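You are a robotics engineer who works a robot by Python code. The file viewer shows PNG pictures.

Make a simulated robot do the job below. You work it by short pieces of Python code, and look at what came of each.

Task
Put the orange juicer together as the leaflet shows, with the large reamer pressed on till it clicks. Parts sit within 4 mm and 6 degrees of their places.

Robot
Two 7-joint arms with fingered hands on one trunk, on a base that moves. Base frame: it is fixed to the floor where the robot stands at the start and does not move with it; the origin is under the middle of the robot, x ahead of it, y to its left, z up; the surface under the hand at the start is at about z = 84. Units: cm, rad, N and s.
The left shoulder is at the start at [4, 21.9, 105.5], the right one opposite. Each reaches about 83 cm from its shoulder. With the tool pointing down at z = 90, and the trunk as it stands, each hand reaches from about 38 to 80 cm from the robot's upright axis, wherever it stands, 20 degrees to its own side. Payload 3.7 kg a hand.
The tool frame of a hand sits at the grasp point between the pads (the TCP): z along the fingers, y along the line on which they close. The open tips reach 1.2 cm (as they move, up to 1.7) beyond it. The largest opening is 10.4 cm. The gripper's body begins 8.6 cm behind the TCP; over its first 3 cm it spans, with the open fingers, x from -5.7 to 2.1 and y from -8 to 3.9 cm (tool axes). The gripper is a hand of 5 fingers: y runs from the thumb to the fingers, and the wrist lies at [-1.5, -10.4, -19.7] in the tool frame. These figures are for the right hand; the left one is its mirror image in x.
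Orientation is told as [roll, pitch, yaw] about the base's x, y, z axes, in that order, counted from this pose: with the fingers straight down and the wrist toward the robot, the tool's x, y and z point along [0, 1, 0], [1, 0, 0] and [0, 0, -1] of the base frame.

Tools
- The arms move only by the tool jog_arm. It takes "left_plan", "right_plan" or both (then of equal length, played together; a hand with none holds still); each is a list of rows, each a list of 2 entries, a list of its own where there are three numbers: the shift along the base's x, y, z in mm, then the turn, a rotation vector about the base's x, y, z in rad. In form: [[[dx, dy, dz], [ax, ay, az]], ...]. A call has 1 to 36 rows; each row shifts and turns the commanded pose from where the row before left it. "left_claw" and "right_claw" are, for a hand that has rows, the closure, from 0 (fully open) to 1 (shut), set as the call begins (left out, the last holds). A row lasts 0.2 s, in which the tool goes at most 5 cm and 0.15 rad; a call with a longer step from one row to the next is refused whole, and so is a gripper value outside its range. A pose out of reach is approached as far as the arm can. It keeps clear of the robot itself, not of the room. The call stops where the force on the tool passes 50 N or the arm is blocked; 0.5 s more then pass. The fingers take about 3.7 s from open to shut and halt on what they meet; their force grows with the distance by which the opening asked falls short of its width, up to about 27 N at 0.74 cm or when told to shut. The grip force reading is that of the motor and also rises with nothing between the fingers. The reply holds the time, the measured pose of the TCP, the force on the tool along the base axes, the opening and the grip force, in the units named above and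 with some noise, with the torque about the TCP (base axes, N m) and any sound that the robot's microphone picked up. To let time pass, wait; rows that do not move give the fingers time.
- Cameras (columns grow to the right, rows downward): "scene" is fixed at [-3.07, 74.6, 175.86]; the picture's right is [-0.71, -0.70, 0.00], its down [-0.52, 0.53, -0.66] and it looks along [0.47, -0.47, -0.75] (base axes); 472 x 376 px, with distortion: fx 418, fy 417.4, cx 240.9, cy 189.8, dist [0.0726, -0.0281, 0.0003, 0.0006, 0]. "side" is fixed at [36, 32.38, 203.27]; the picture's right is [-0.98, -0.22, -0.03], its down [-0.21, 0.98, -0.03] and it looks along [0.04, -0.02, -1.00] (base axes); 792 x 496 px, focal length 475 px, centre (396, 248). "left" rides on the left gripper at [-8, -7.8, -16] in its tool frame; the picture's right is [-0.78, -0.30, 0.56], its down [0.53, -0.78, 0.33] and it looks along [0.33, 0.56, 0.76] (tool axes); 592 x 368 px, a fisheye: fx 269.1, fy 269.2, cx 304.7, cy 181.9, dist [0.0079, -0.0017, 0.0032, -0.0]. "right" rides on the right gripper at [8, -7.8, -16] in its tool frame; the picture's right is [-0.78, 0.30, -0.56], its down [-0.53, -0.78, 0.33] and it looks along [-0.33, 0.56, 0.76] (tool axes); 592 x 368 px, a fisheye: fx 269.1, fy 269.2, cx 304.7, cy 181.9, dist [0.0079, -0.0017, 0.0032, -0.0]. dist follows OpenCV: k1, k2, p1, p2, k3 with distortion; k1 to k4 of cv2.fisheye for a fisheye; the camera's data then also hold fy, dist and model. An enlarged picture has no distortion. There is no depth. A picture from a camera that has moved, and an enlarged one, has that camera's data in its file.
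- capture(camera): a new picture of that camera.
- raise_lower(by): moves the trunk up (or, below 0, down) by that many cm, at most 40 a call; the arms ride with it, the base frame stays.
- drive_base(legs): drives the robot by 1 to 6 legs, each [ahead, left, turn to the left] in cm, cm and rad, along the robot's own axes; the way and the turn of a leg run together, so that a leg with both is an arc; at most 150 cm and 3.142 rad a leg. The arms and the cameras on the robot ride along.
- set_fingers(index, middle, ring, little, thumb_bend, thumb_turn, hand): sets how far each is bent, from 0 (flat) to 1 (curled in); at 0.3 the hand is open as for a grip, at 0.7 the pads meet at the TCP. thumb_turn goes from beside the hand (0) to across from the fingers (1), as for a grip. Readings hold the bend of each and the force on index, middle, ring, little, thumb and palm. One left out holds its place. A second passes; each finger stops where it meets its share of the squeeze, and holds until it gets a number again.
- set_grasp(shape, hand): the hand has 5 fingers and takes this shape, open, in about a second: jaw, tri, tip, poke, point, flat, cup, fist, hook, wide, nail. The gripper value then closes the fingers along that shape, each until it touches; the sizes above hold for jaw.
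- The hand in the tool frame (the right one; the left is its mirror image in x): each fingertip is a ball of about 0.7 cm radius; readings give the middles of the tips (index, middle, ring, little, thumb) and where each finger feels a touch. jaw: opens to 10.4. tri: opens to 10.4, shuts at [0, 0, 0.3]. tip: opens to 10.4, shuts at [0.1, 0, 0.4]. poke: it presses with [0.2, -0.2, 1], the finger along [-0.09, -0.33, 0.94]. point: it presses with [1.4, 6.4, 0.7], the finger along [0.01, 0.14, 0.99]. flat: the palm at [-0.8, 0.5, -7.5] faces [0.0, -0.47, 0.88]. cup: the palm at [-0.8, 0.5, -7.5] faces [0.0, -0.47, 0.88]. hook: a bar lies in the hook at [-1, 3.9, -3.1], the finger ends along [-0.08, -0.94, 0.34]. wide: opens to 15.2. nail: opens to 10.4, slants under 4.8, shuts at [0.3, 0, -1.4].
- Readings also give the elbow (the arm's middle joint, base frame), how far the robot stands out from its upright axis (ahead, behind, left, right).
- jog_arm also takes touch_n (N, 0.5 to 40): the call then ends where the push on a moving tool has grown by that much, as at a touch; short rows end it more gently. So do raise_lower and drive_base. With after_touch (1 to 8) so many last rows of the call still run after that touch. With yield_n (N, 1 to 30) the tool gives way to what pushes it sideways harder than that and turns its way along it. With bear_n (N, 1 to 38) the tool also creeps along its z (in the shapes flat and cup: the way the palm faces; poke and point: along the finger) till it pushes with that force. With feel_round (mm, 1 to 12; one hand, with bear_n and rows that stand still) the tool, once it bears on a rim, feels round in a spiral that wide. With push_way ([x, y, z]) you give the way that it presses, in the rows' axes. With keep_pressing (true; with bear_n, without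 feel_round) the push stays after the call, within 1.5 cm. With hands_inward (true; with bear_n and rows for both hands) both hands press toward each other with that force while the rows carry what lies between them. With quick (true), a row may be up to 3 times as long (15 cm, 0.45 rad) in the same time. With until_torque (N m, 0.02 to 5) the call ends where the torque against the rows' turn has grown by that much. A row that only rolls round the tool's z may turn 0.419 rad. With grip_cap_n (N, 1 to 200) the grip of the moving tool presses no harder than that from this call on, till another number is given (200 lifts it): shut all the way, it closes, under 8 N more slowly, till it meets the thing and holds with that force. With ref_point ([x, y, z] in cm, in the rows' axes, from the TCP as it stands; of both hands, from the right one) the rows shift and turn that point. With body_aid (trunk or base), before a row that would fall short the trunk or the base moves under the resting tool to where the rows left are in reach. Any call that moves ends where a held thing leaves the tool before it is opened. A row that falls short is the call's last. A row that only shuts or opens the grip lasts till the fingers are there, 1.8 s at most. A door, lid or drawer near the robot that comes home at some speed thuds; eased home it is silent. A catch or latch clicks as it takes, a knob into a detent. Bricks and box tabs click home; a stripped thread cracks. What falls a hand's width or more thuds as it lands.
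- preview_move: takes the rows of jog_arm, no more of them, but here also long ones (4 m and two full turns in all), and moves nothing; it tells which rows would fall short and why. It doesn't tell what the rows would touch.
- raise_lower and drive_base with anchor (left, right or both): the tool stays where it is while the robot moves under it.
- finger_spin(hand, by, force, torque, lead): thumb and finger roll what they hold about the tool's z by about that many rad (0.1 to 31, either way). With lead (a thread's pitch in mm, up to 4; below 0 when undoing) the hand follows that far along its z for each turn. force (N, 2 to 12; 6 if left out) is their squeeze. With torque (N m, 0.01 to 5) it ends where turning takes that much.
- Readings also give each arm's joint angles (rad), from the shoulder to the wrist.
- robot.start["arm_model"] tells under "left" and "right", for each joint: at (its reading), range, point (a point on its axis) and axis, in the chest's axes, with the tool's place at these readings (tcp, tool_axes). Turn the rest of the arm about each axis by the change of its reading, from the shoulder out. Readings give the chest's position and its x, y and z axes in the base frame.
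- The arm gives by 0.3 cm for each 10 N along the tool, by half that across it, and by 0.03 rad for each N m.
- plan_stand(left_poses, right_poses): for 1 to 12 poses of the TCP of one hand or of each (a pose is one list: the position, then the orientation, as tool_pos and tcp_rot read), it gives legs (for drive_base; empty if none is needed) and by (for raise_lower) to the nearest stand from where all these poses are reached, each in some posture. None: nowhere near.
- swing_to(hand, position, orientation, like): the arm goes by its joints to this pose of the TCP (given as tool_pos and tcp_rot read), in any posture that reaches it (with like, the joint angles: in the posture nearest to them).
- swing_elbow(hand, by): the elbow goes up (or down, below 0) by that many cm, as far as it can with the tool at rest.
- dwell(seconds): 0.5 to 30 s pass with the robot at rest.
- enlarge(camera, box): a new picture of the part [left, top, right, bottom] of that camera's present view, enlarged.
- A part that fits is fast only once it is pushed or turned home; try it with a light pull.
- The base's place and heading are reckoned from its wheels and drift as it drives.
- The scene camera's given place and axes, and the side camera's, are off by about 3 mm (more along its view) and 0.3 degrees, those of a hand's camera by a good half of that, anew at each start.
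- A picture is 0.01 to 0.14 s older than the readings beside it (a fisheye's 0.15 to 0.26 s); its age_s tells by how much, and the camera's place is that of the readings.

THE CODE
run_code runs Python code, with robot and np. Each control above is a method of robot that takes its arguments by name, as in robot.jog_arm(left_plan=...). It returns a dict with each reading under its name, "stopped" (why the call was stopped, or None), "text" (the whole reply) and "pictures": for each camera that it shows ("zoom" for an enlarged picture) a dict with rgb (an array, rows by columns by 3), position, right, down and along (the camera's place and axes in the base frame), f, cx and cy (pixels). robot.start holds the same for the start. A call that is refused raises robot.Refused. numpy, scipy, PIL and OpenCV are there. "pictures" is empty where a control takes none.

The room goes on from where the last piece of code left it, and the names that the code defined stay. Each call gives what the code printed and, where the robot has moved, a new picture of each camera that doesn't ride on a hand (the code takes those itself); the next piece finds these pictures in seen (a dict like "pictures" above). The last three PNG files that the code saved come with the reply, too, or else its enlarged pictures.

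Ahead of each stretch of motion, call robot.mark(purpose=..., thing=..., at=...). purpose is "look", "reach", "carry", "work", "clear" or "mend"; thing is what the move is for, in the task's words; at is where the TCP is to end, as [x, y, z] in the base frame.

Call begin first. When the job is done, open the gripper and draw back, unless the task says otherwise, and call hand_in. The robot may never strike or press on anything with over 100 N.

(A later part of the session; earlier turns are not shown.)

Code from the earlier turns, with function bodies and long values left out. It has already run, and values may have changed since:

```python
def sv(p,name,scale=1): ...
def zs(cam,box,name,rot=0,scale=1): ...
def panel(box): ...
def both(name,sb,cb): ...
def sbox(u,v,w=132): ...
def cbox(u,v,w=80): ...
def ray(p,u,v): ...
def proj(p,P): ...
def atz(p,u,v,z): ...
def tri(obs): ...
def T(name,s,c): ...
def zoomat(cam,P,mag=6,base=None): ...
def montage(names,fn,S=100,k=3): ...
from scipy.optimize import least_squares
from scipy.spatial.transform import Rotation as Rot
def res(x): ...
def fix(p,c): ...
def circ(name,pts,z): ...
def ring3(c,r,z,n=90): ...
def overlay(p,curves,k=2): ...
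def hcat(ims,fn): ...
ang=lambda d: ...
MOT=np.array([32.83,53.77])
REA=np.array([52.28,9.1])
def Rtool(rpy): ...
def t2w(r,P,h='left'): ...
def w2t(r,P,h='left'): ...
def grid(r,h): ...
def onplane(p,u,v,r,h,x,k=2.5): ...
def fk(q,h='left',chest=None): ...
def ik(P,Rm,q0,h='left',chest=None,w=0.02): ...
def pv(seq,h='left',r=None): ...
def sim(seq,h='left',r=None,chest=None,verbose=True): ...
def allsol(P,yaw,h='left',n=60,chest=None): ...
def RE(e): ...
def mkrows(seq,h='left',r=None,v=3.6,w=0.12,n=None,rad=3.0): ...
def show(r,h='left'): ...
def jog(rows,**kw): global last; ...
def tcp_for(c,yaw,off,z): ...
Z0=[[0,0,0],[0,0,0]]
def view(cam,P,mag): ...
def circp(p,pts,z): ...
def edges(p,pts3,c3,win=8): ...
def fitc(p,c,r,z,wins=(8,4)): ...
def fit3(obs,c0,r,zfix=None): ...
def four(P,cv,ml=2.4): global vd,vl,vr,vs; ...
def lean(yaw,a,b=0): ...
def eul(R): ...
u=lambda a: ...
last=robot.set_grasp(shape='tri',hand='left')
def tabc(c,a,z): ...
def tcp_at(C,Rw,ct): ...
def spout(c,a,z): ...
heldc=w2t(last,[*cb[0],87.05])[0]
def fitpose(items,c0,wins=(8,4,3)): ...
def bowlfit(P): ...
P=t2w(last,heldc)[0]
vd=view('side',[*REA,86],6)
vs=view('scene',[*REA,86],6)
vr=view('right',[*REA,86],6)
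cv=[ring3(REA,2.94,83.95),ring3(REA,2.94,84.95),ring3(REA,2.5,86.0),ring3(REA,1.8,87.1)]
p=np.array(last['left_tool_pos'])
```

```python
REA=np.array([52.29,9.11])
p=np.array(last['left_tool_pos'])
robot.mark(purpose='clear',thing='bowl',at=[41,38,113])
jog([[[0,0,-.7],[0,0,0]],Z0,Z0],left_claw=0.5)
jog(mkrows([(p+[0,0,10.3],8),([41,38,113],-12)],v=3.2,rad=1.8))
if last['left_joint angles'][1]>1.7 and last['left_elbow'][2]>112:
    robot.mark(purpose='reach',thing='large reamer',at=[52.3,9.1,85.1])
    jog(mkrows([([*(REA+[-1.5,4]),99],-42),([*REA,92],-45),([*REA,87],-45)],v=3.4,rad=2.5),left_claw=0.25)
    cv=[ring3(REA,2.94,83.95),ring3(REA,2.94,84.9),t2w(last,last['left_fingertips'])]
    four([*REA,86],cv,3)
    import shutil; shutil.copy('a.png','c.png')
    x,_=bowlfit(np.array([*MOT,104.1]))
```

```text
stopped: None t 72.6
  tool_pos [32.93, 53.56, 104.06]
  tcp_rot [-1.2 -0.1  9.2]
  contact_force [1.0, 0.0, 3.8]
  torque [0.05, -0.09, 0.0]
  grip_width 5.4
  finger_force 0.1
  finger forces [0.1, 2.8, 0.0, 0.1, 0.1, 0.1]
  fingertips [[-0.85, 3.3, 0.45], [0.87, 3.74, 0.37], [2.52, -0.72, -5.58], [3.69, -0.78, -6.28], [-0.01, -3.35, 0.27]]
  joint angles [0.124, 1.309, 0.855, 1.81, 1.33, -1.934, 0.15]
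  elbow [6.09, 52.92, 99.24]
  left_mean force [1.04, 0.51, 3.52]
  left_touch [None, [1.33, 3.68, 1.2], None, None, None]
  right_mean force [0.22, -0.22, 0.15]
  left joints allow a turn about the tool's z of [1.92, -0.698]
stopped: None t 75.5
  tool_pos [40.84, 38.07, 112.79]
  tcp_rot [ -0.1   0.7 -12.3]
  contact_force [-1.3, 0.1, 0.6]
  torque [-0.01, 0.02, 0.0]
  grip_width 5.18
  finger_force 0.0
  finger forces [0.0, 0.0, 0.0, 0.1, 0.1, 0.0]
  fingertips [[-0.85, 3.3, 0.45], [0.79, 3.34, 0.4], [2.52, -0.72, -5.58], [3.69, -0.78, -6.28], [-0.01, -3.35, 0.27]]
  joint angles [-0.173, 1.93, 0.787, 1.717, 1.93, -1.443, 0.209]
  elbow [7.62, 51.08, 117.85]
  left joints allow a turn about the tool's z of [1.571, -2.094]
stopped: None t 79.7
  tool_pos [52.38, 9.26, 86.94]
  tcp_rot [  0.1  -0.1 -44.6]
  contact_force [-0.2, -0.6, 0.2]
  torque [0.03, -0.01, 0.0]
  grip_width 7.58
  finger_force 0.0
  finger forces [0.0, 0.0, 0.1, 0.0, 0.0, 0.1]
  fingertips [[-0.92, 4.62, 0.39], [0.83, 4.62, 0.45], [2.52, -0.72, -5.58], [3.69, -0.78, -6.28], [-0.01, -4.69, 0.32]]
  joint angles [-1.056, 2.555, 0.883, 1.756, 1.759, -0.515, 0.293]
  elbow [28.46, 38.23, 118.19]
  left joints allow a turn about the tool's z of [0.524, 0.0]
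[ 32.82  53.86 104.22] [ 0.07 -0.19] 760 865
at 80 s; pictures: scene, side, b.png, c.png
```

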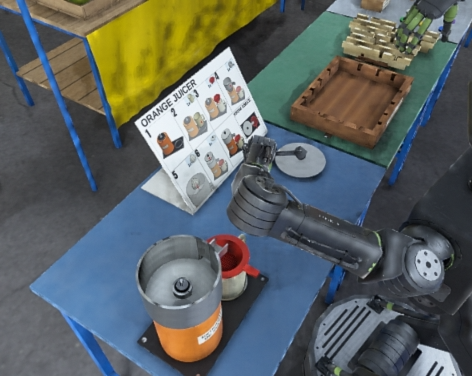

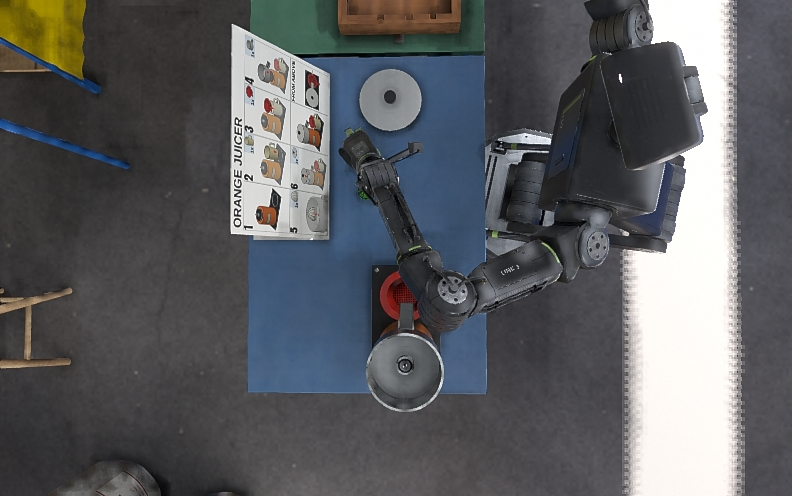

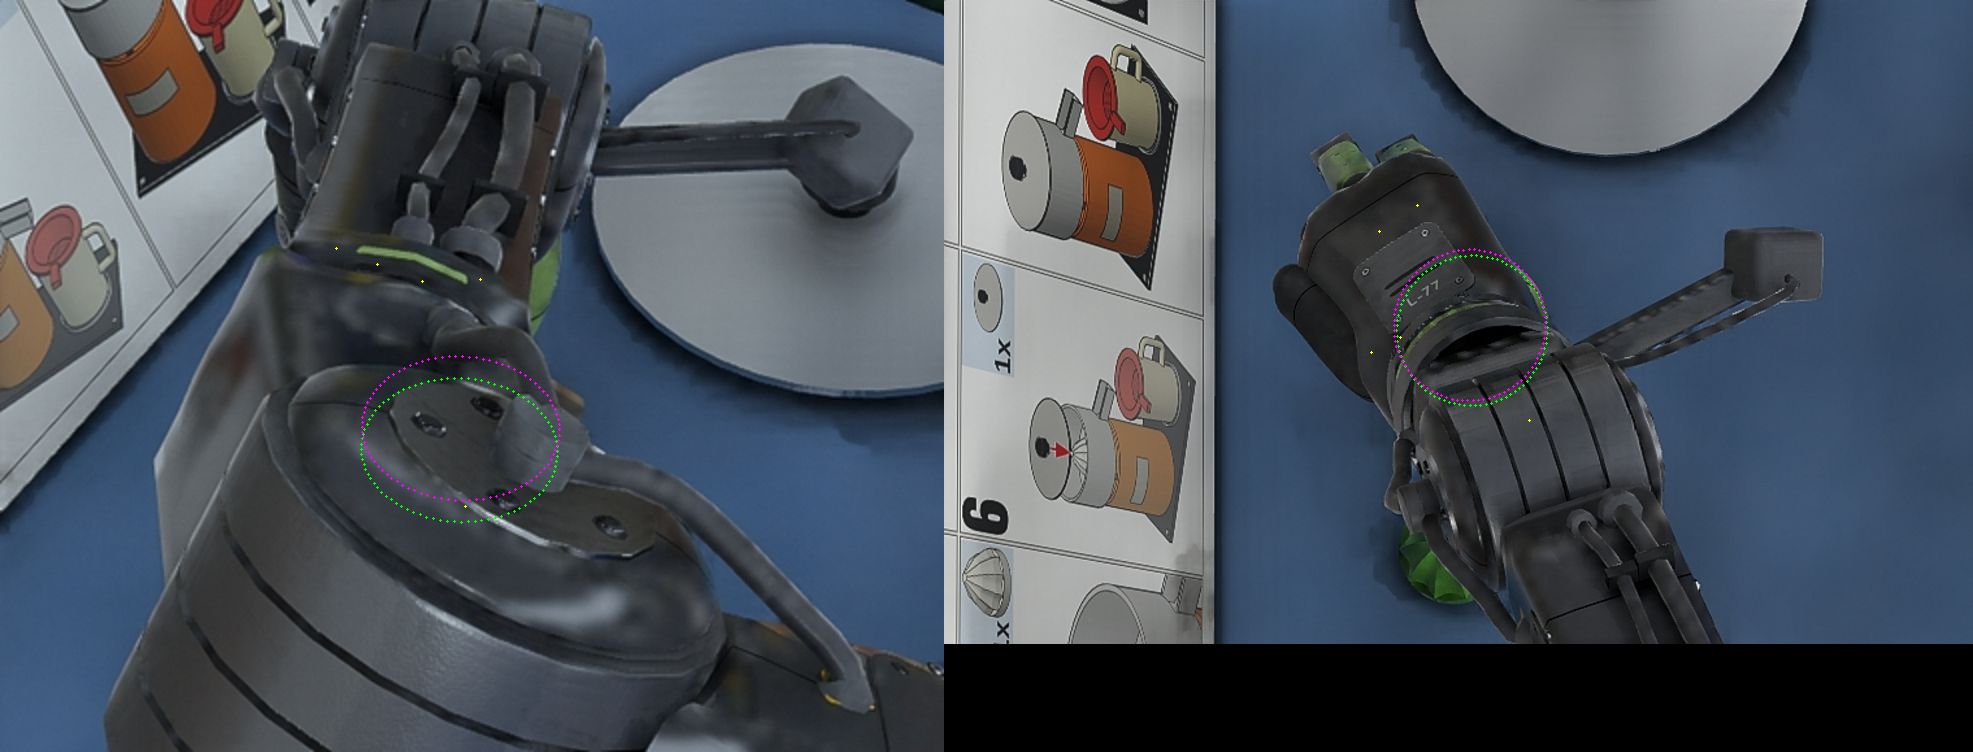

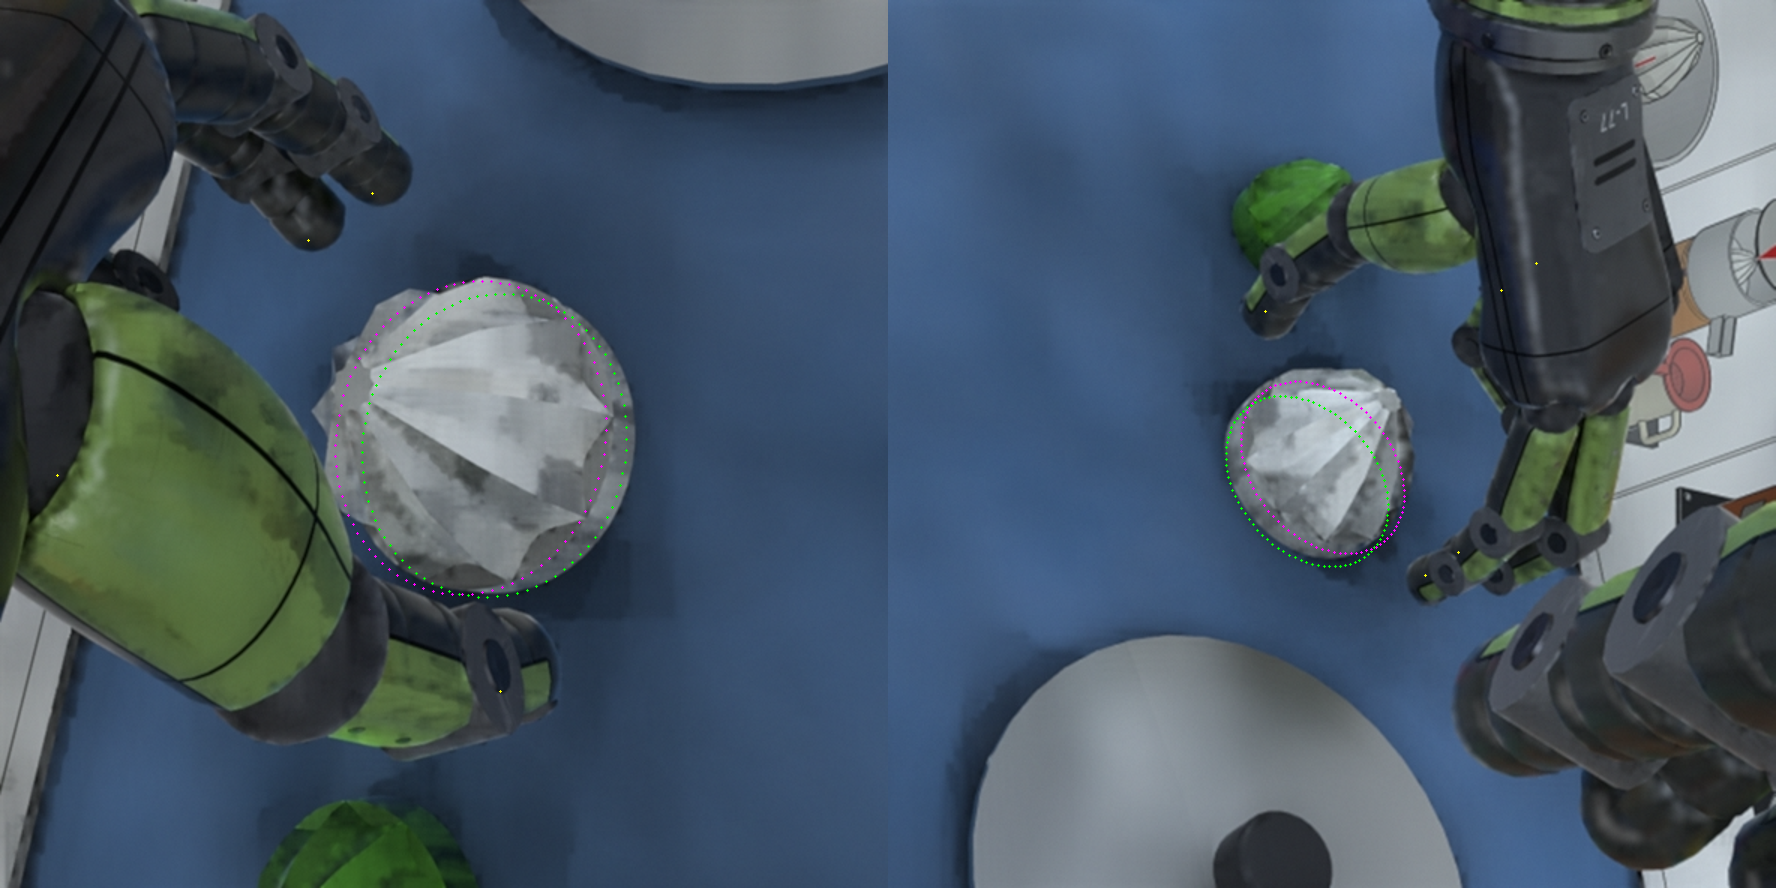

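```python
jog([[[-.4,-.8,-4],[-.0053,-.0053,0]]]*2+[[[0,0,-2.5],[0,0,0]]]*6,touch_n=3)
cv=[ring3(REA,2.94,83.95),ring3(REA,2.94,84.9),t2w(last,last['left_fingertips'])]
vl=view('left',[*REA,86],3.2); vr=view('right',[*REA,86],6); hcat([overlay(vl,cv,1.5),overlay(vr,cv,3).crop((444,444,1332,1332))],'a.png')
```

```text
stopped: stopped in row 8 (left hand): the force on the tool changed by as much as was asked; the commanded pose now lies on the row's line, as far along as the tool got t 81.9
  tool_pos [52.34, 8.75, 85.06]
  tcp_rot [  0.   -1.  -44.6]
  contact_force [1.2, -0.5, 2.3]
  torque [0.1, 0.09, 0.02]
  grip_width 7.92
  finger_force 0.0
  finger forces [0.1, 0.0, 0.0, 0.1, 1.6, 0.0]
  fingertips [[-0.92, 4.62, 0.39], [0.83, 4.62, 0.45], [2.52, -0.72, -5.58], [3.69, -0.78, -6.28], [-0.01, -4.69, 0.32]]
  joint angles [-1.077, 2.566, 0.848, 1.766, 1.689, -0.45, 0.354]
  elbow [28.92, 37.9, 117.66]
  left_touch [None, None, None, None, [-0.34, -5.19, 1.18]]
  left joints allow a turn about the tool's z of [0.0, 0.0]
  stopped in row 8 (left hand) the force on the tool changed by as much as was asked; the commanded pose now lies on the row's line, as far along as the tool got
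at 82 s; pictures: scene, side, a.png
```

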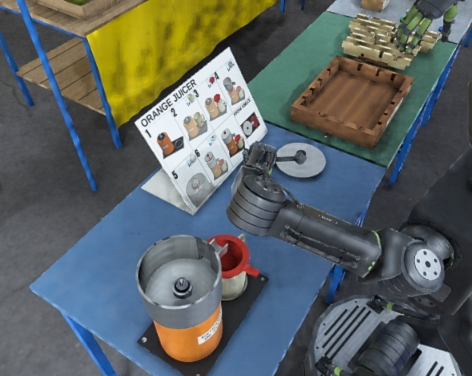

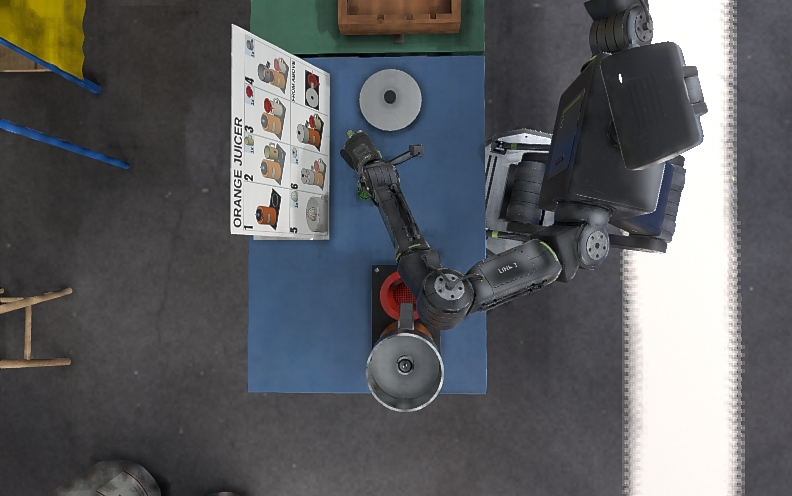

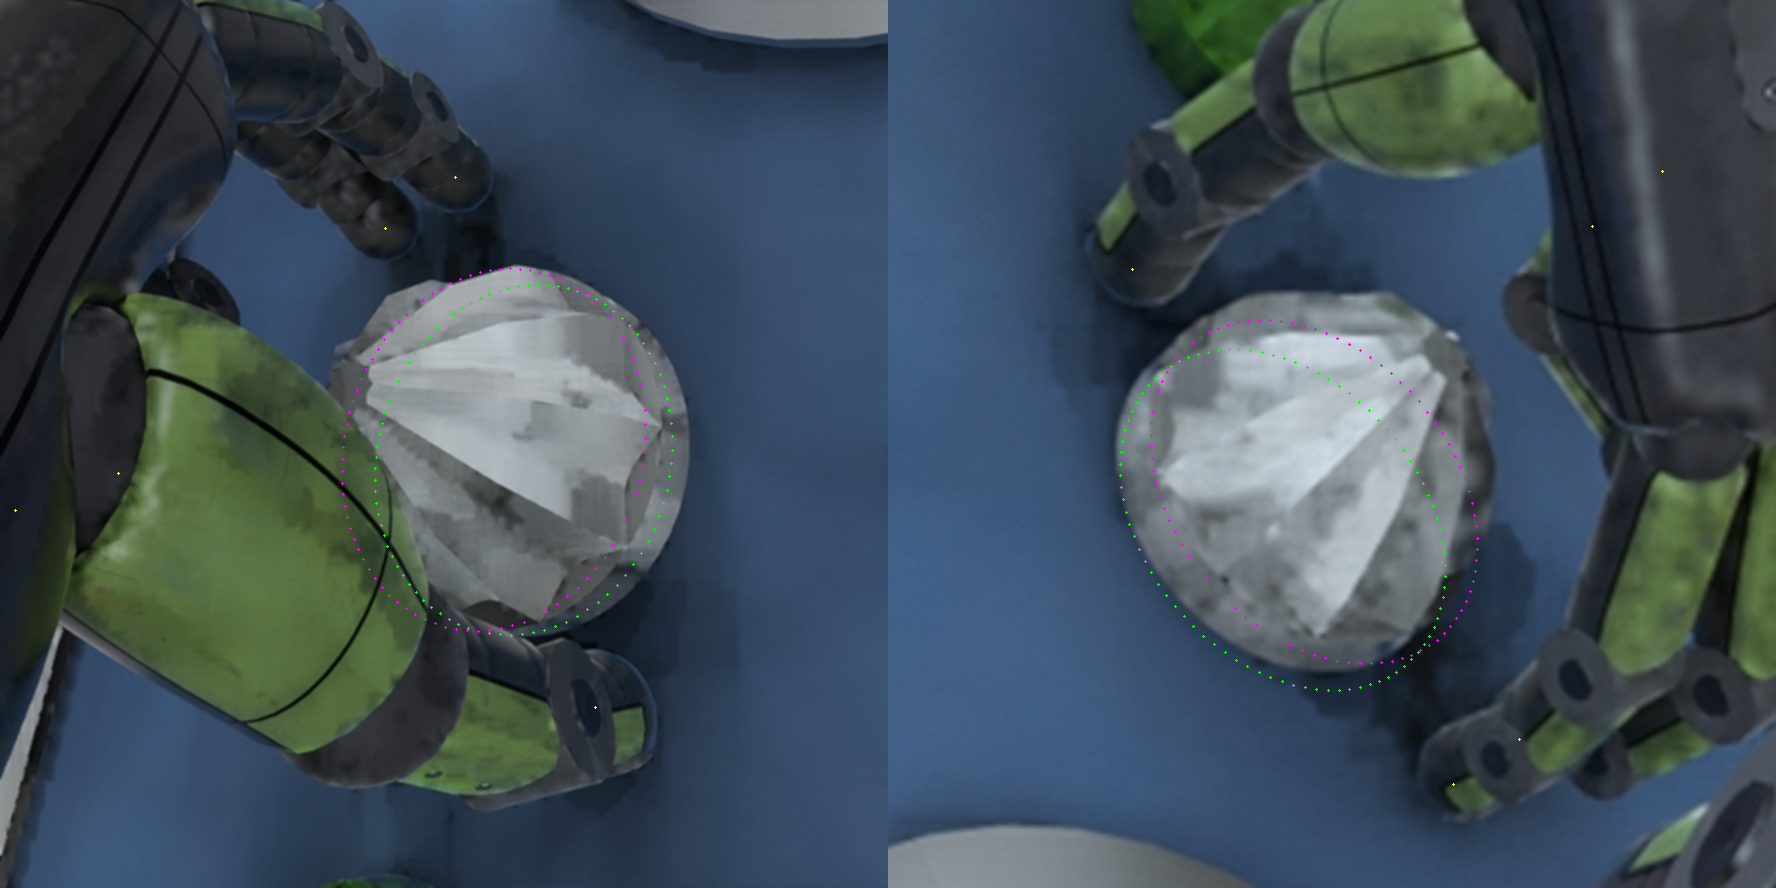

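```python
jog([[[0,0,0],[.007,.007,0]]]+[Z0]*8,left_claw=1.0,grip_cap_n=15,bear_n=3)
cv=[ring3(REA,2.94,83.95),ring3(REA,2.94,84.9),t2w(last,last['left_fingertips'])]
vl=view('left',[*REA,86],3.2); vr=view('right',[*REA,86],6); hcat([overlay(vl,cv,1.5),overlay(vr,cv,3).crop((444,444,1332,1332))],'a.png')
vl_pick=vl; r_pick=last
```

```text
stopped: None t 84.2
  tool_pos [52.26, 8.87, 85.16]
  tcp_rot [  0.   -0.1 -44.6]
  contact_force [-0.7, 0.1, 2.2]
  torque [0.02, 0.01, 0.02]
  grip_width 4.91
  finger_force 15.2
  finger forces [8.5, 7.7, 0.0, 0.0, 16.6, 0.1]
  fingertips [[-0.8, 2.9, 0.35], [0.87, 2.98, 0.41], [2.47, -0.8, -6.16], [3.66, -0.68, -6.74], [0.04, -3.57, 0.32]]
  joint angles [-1.08, 2.569, 0.853, 1.758, 1.709, -0.468, 0.337]
  elbow [28.81, 37.68, 117.57]
  left_mean force [0.09, 0.09, 2.79]
  left_touch [[-0.8, 2.6, 0.49], [0.82, 2.44, 0.34], None, None, [0.06, -3.15, 0.41]]
  right_mean force [0.03, -0.16, 0.0]
  left joints allow a turn about the tool's z of [0.0, 0.0]
at 84 s; pictures: scene, side, a.png
```

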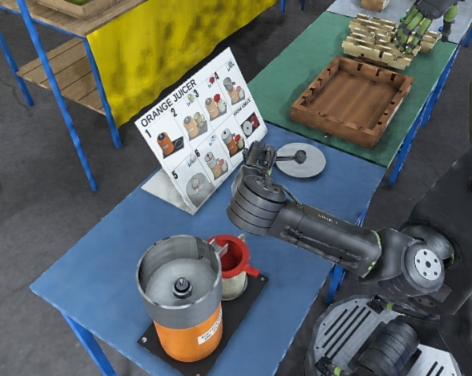

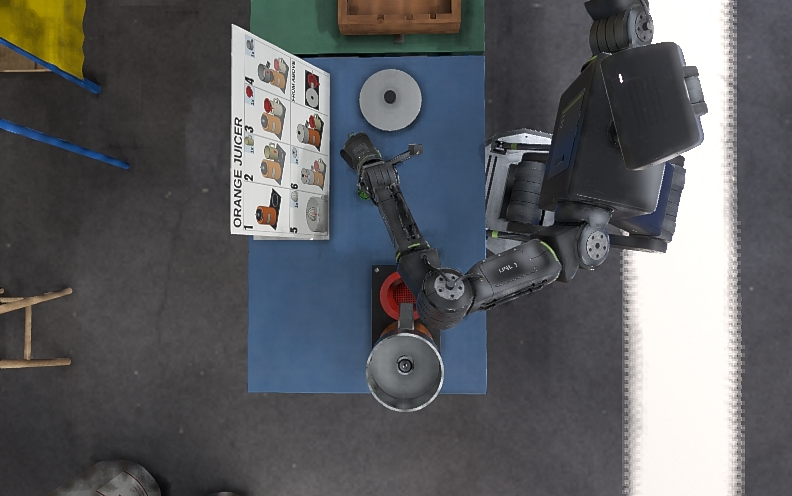

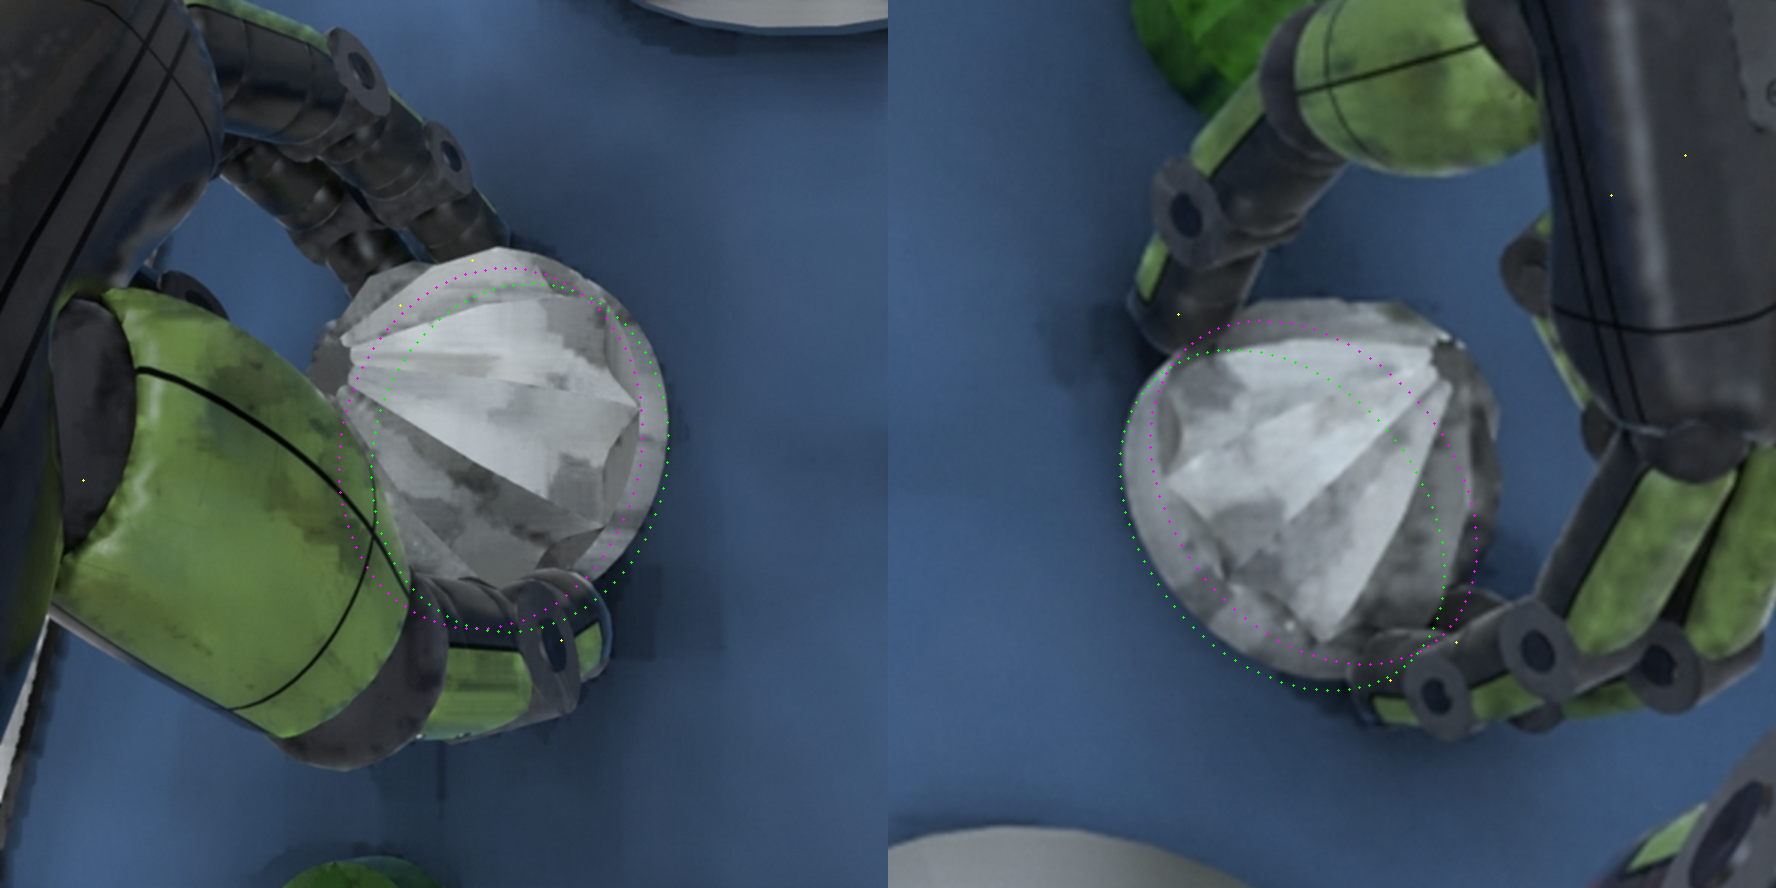

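```python
robot.mark(purpose='carry',thing='large reamer',at=[32.8,54.0,107.4])
jog([[[0,0,3],[0,0,0]],[[0,0,7],[0,0,0]],[[0,1,9],[0,0,0]],[[0,1,7],[0,0,0]]])
heldc=np.array([0,-.22,1.25])
def reamer_cv(r,c):
    t=np.linspace(0,2*np.pi,60); return [t2w(r,c+np.c_[R*np.cos(t),R*np.sin(t),np.full(60,-h)]) for R,h in[(2.94,0),(2.94,.9),(.4,4.7)]]
cv=reamer_cv(last,heldc); P=t2w(last,[0,0,-.8])[0]
vl=view('left',P,3.2); vr=view('right',P,6); hcat([overlay(vl,cv,1.5),overlay(vl_pick,reamer_cv(r_pick,heldc),1.5)],'a.png'); overlay(vr,cv,3).crop((444,444,1332,1332)).save('b.png')
```

```text
stopped: None t 85.4
  tool_pos [52.37, 9.11, 87.72]
  tcp_rot [  0.1  -0.2 -44.7]
  contact_force [-1.0, -0.9, 0.0]
  torque [-0.02, 0.01, -0.01]
  grip_width 4.94
  finger_force 15.0
  finger forces [7.6, 7.6, 0.1, 0.0, 15.2, 0.1]
  fingertips [[-0.8, 2.9, 0.35], [0.87, 2.98, 0.41], [2.45, -0.51, -6.55], [3.67, -0.51, -7.02], [0.18, -3.63, 0.31]]
  joint angles [-1.042, 2.548, 0.888, 1.759, 1.775, -0.524, 0.284]
  elbow [28.06, 38.52, 118.36]
  left_touch [[-0.71, 2.5, 0.4], [0.76, 2.53, 0.42], None, None, [0.11, -3.08, 0.34]]
  left joints allow a turn about the tool's z of [0.524, 0.0]
at 85 s; pictures: scene, side, a.png, b.png
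```

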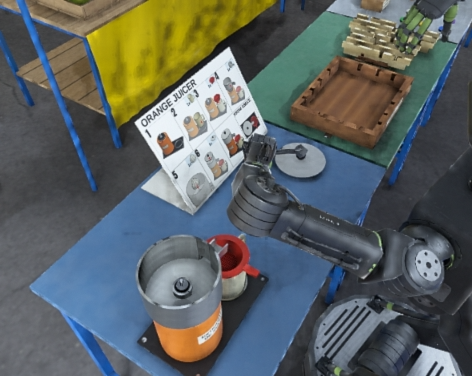

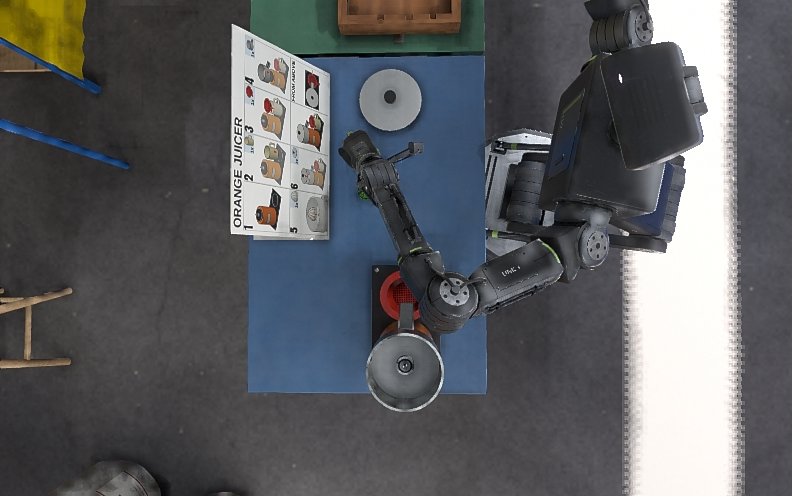

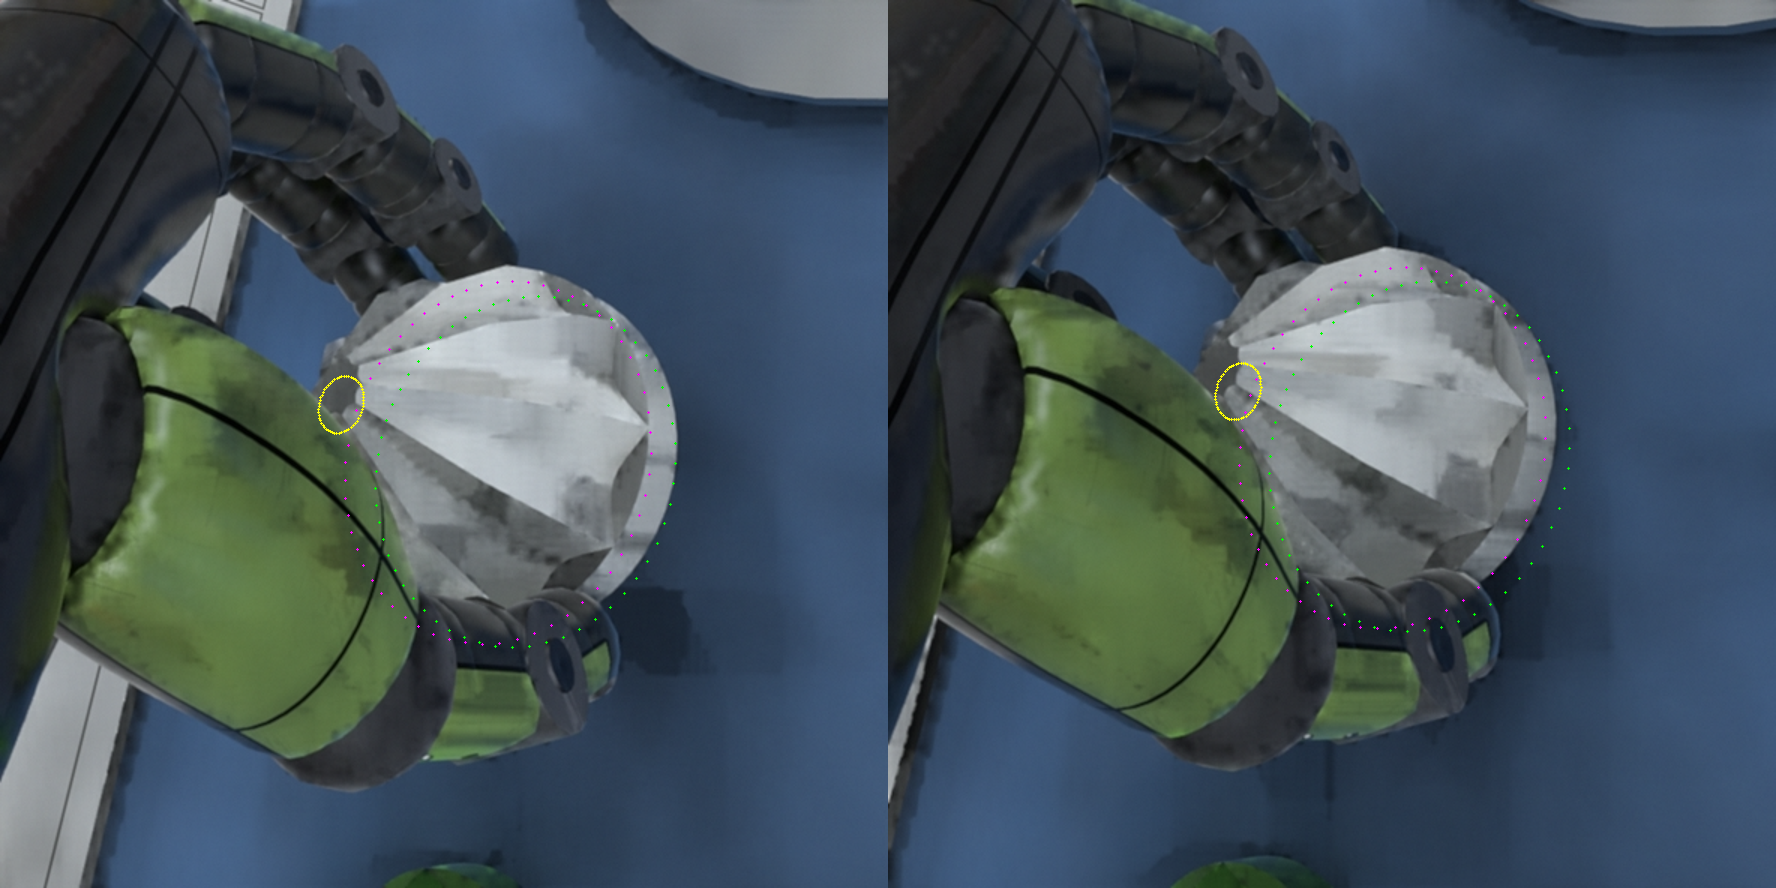

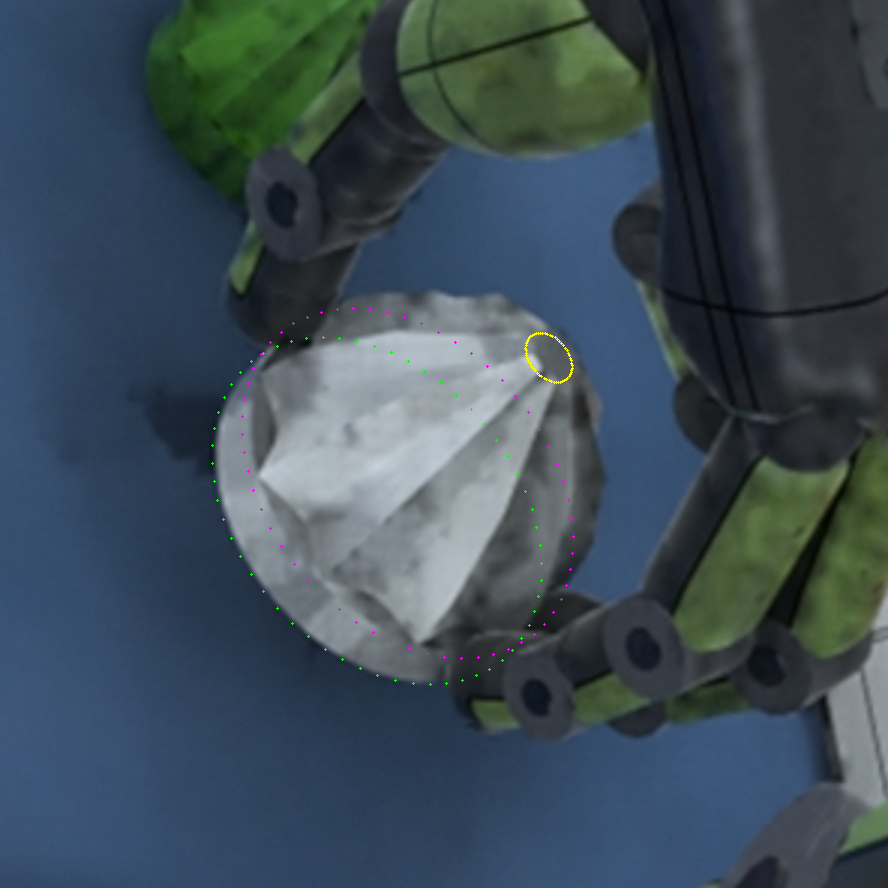

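```python
heldc=np.array([0.03,-.17,1.25])
vsh=view('side',[*MOT,106],6); vsh2=view('scene',[*MOT,106],6)
print(fitc(vsh,MOT,1.2,104.55,(3,2)),fitc(vsh2,MOT,1.2,104.55,(3,2)))
cv=[ring3(MOT,.38,106.15,30),ring3(MOT,1.2,104.55,40)]
hcat([overlay(vsh,cv,5).crop((1630,890,2330,1590)),overlay(vsh2,cv,4).crop((600,400,1300,1100))],'c.png')
pt=tcp_at([*MOT,106.9],RE(8),heldc); print(pt)
rows=mkrows([([50.5,14,100],-40),([41,37,114],-10),(np.r_[pt[:2]+[.2,-.5],114],8),(pt,8)],v=3.0,rad=2)
o=robot.preview_move(left_plan=rows); print(len(rows),o['text'])
if 'every row' in o['text']: jog(rows)
P=t2w(last,heldc)[0]; print(P)
def reamview(P):
    global vd,vs,vl
    cv=[ring3(MOT,2.94,P[2]),ring3(MOT,2.94,P[2]+.9),ring3(MOT,.4,P[2]+4.7,30)]
    vd=view('side',[*MOT,P[2]+1],6); vs=view('scene',[*MOT,P[2]+1],6); vl=view('left',[*MOT,P[2]+2],3.2)
    hcat([overlay(vd,cv,3).crop((788,344,1588,1144)),overlay(vs,cv,2.2)],'a.png'); overlay(vl,cv,1.5).save('b.png')
reamview(P)
```

```text
(array([32.84, 53.8 ]), 1.12, 111) (array([32.84, 53.78]), 1.24, 92)
[ 33.    53.76 108.15]
24 every row is in reach
left fingertips at the last pose, as now bent (base frame): [[35.9, 53.3, 107.7], [35.8, 55.1, 107.7], [32.0, 56.2, 114.6], [31.9, 57.4, 115.1], [29.3, 53.4, 107.8]]
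stopped: None t 91.3
  tool_pos [32.91, 53.93, 108.1]
  tcp_rot [-0.2 -0.2  7.5]
  contact_force [-0.5, -0.9, -0.2]
  torque [0.03, 0.01, 0.01]
  grip_width 4.78
  finger_force 15.4
  finger forces [7.8, 7.1, 0.0, 0.1, 14.8, 0.0]
  fingertips [[-0.8, 2.9, 0.35], [0.87, 2.98, 0.41], [2.45, -0.51, -6.55], [3.67, -0.51, -7.02], [0.02, -3.67, 0.26]]
  joint angles [0.059, 1.461, 0.894, 1.717, 1.438, -1.888, 0.143]
  elbow [5.31, 53.61, 103.96]
  left_touch [[-0.77, 2.49, 0.36], [0.8, 2.47, 0.34], None, None, [0.16, -3.14, 0.31]]
  left joints allow a turn about the tool's z of [1.571, -0.698]
[ 32.74  53.93 106.85]
at 91 s; pictures: scene, side, c.png, a.png, b.png
```

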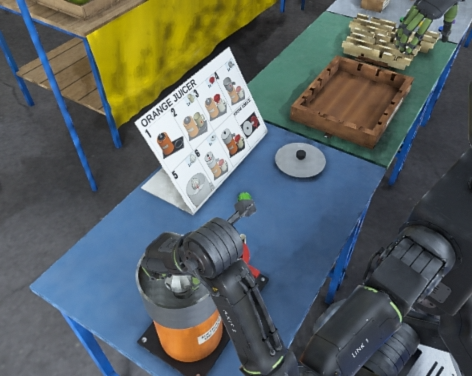

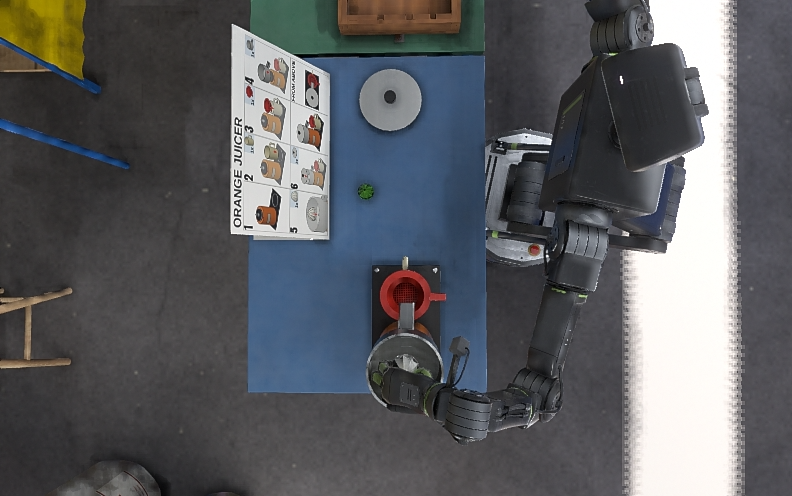

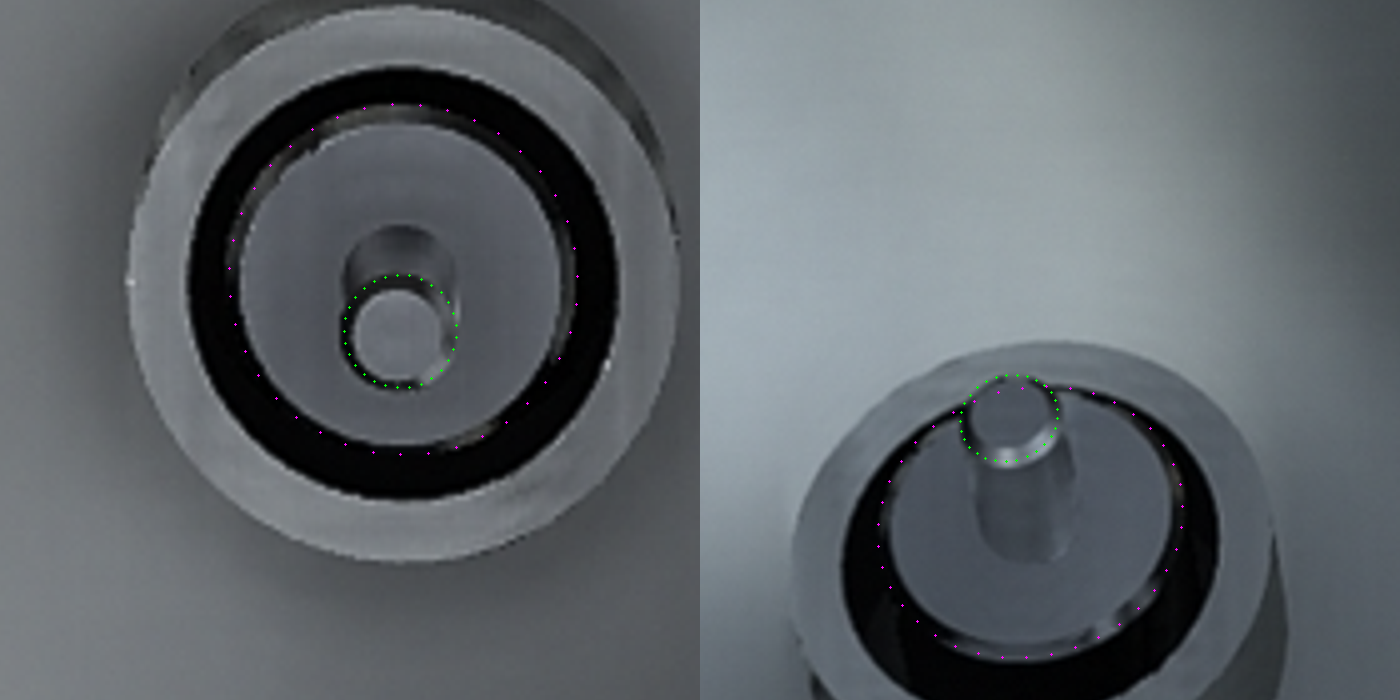

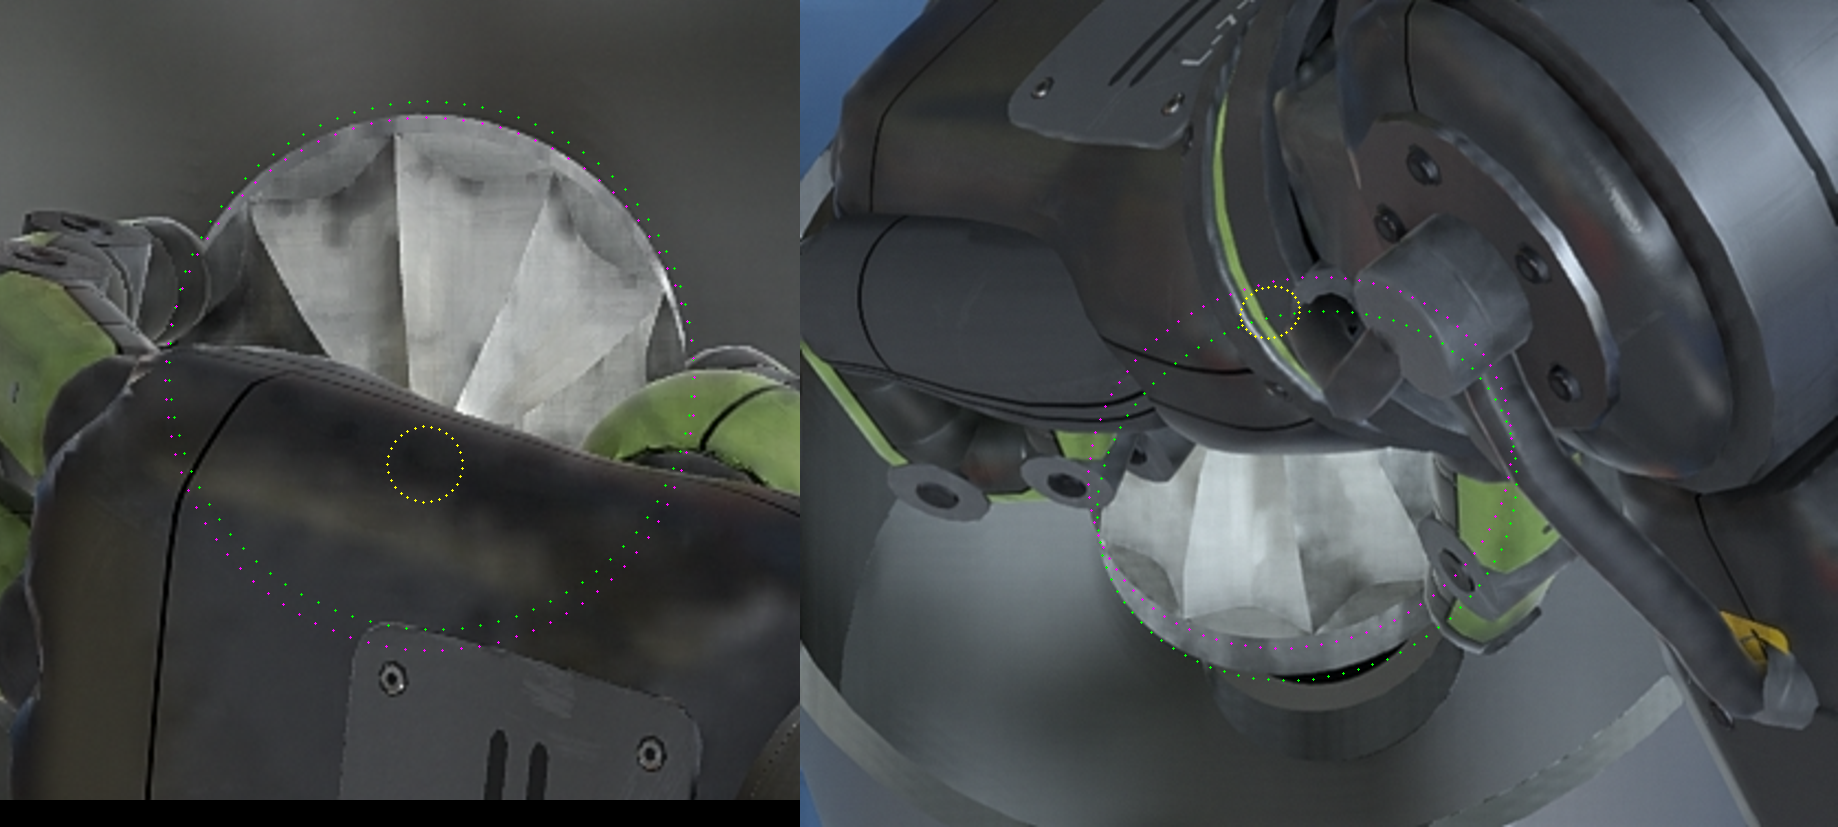

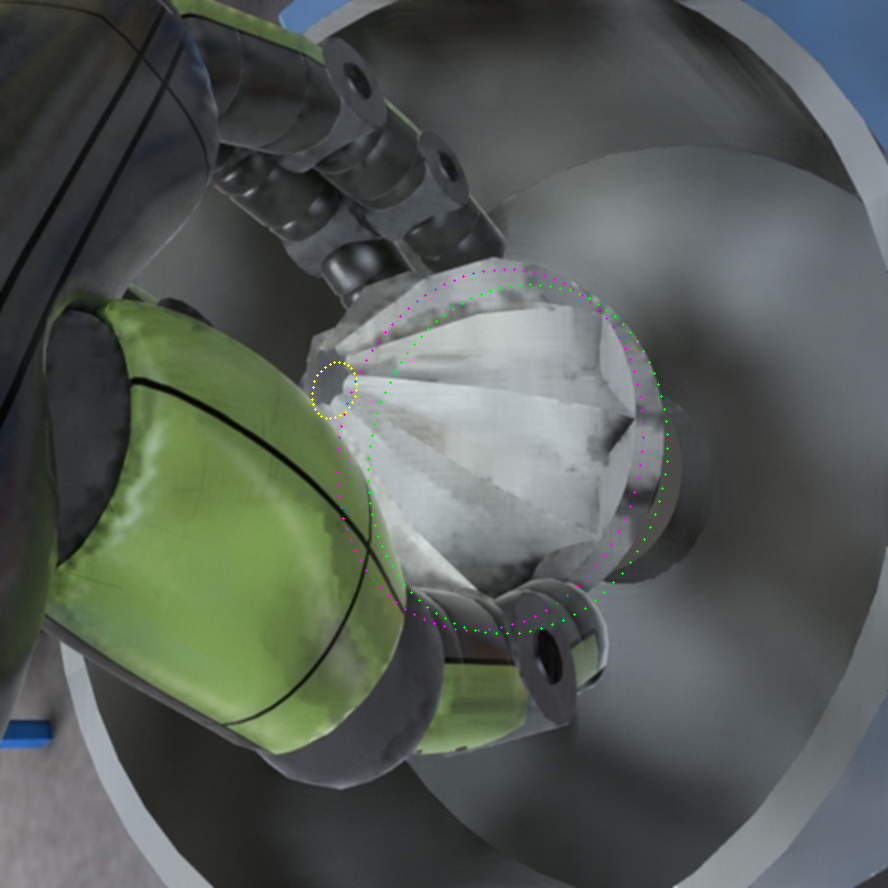

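```python
MOT=np.array([32.84,53.79])
o=[(vd,(a+788+.5)/3-.5,(b+344+.5)/3-.5) for a,b in[(430,114),(300,150),(215,232),(560,150),(640,228),(686,345)]]+[(vs,(a-800+.5)/2.2-.5,(b+.5)/2.2-.5) for a,b in[(1103,565),(1150,632),(1215,667),(1290,676),(1360,664),(1410,640)]]
x,res_=fit3(o,[*MOT,106.9],2.93); print(x,res_)
d=(MOT-x[:2])*10; print(d)
if np.linalg.norm(d)<3:
    jog([[[float(d[0]),float(d[1]),-1.5],[0,0,0]]]+[[[0,0,-2],[0,0,0]]]*11,touch_n=4)
    P=t2w(last,heldc)[0]; print(P); reamview(P)
```

```text
[ 32.82  53.87 107.07] [ 0.02 -0.01 -0.03  0.01 -0.03 -0.04 -0.02 -0.01  0.   -0.01  0.01  0.01]
[ 0.23 -0.76]
stopped: None t 94.2
  tool_pos [32.91, 53.75, 105.86]
  tcp_rot [-0.2 -0.3  7.6]
  contact_force [0.5, 0.5, 1.8]
  torque [-0.03, 0.01, 0.02]
  grip_width 4.78
  finger_force 15.1
  finger forces [7.8, 7.4, 0.0, 0.0, 14.9, 0.0]
  fingertips [[-0.8, 2.9, 0.35], [0.87, 2.98, 0.41], [2.45, -0.51, -6.55], [3.67, -0.51, -7.02], [0.02, -3.67, 0.26]]
  joint angles [0.003, 1.388, 0.941, 1.775, 1.398, -1.885, 0.138]
  elbow [5.16, 53.33, 101.7]
  left_touch [[-0.81, 2.56, 0.44], [0.78, 2.53, 0.39], None, None, [0.1, -3.1, 0.31]]
  left joints allow a turn about the tool's z of [1.92, -0.698]
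[ 32.75  53.75 104.61]
at 94 s; pictures: scene, side, a.png, b.png
```

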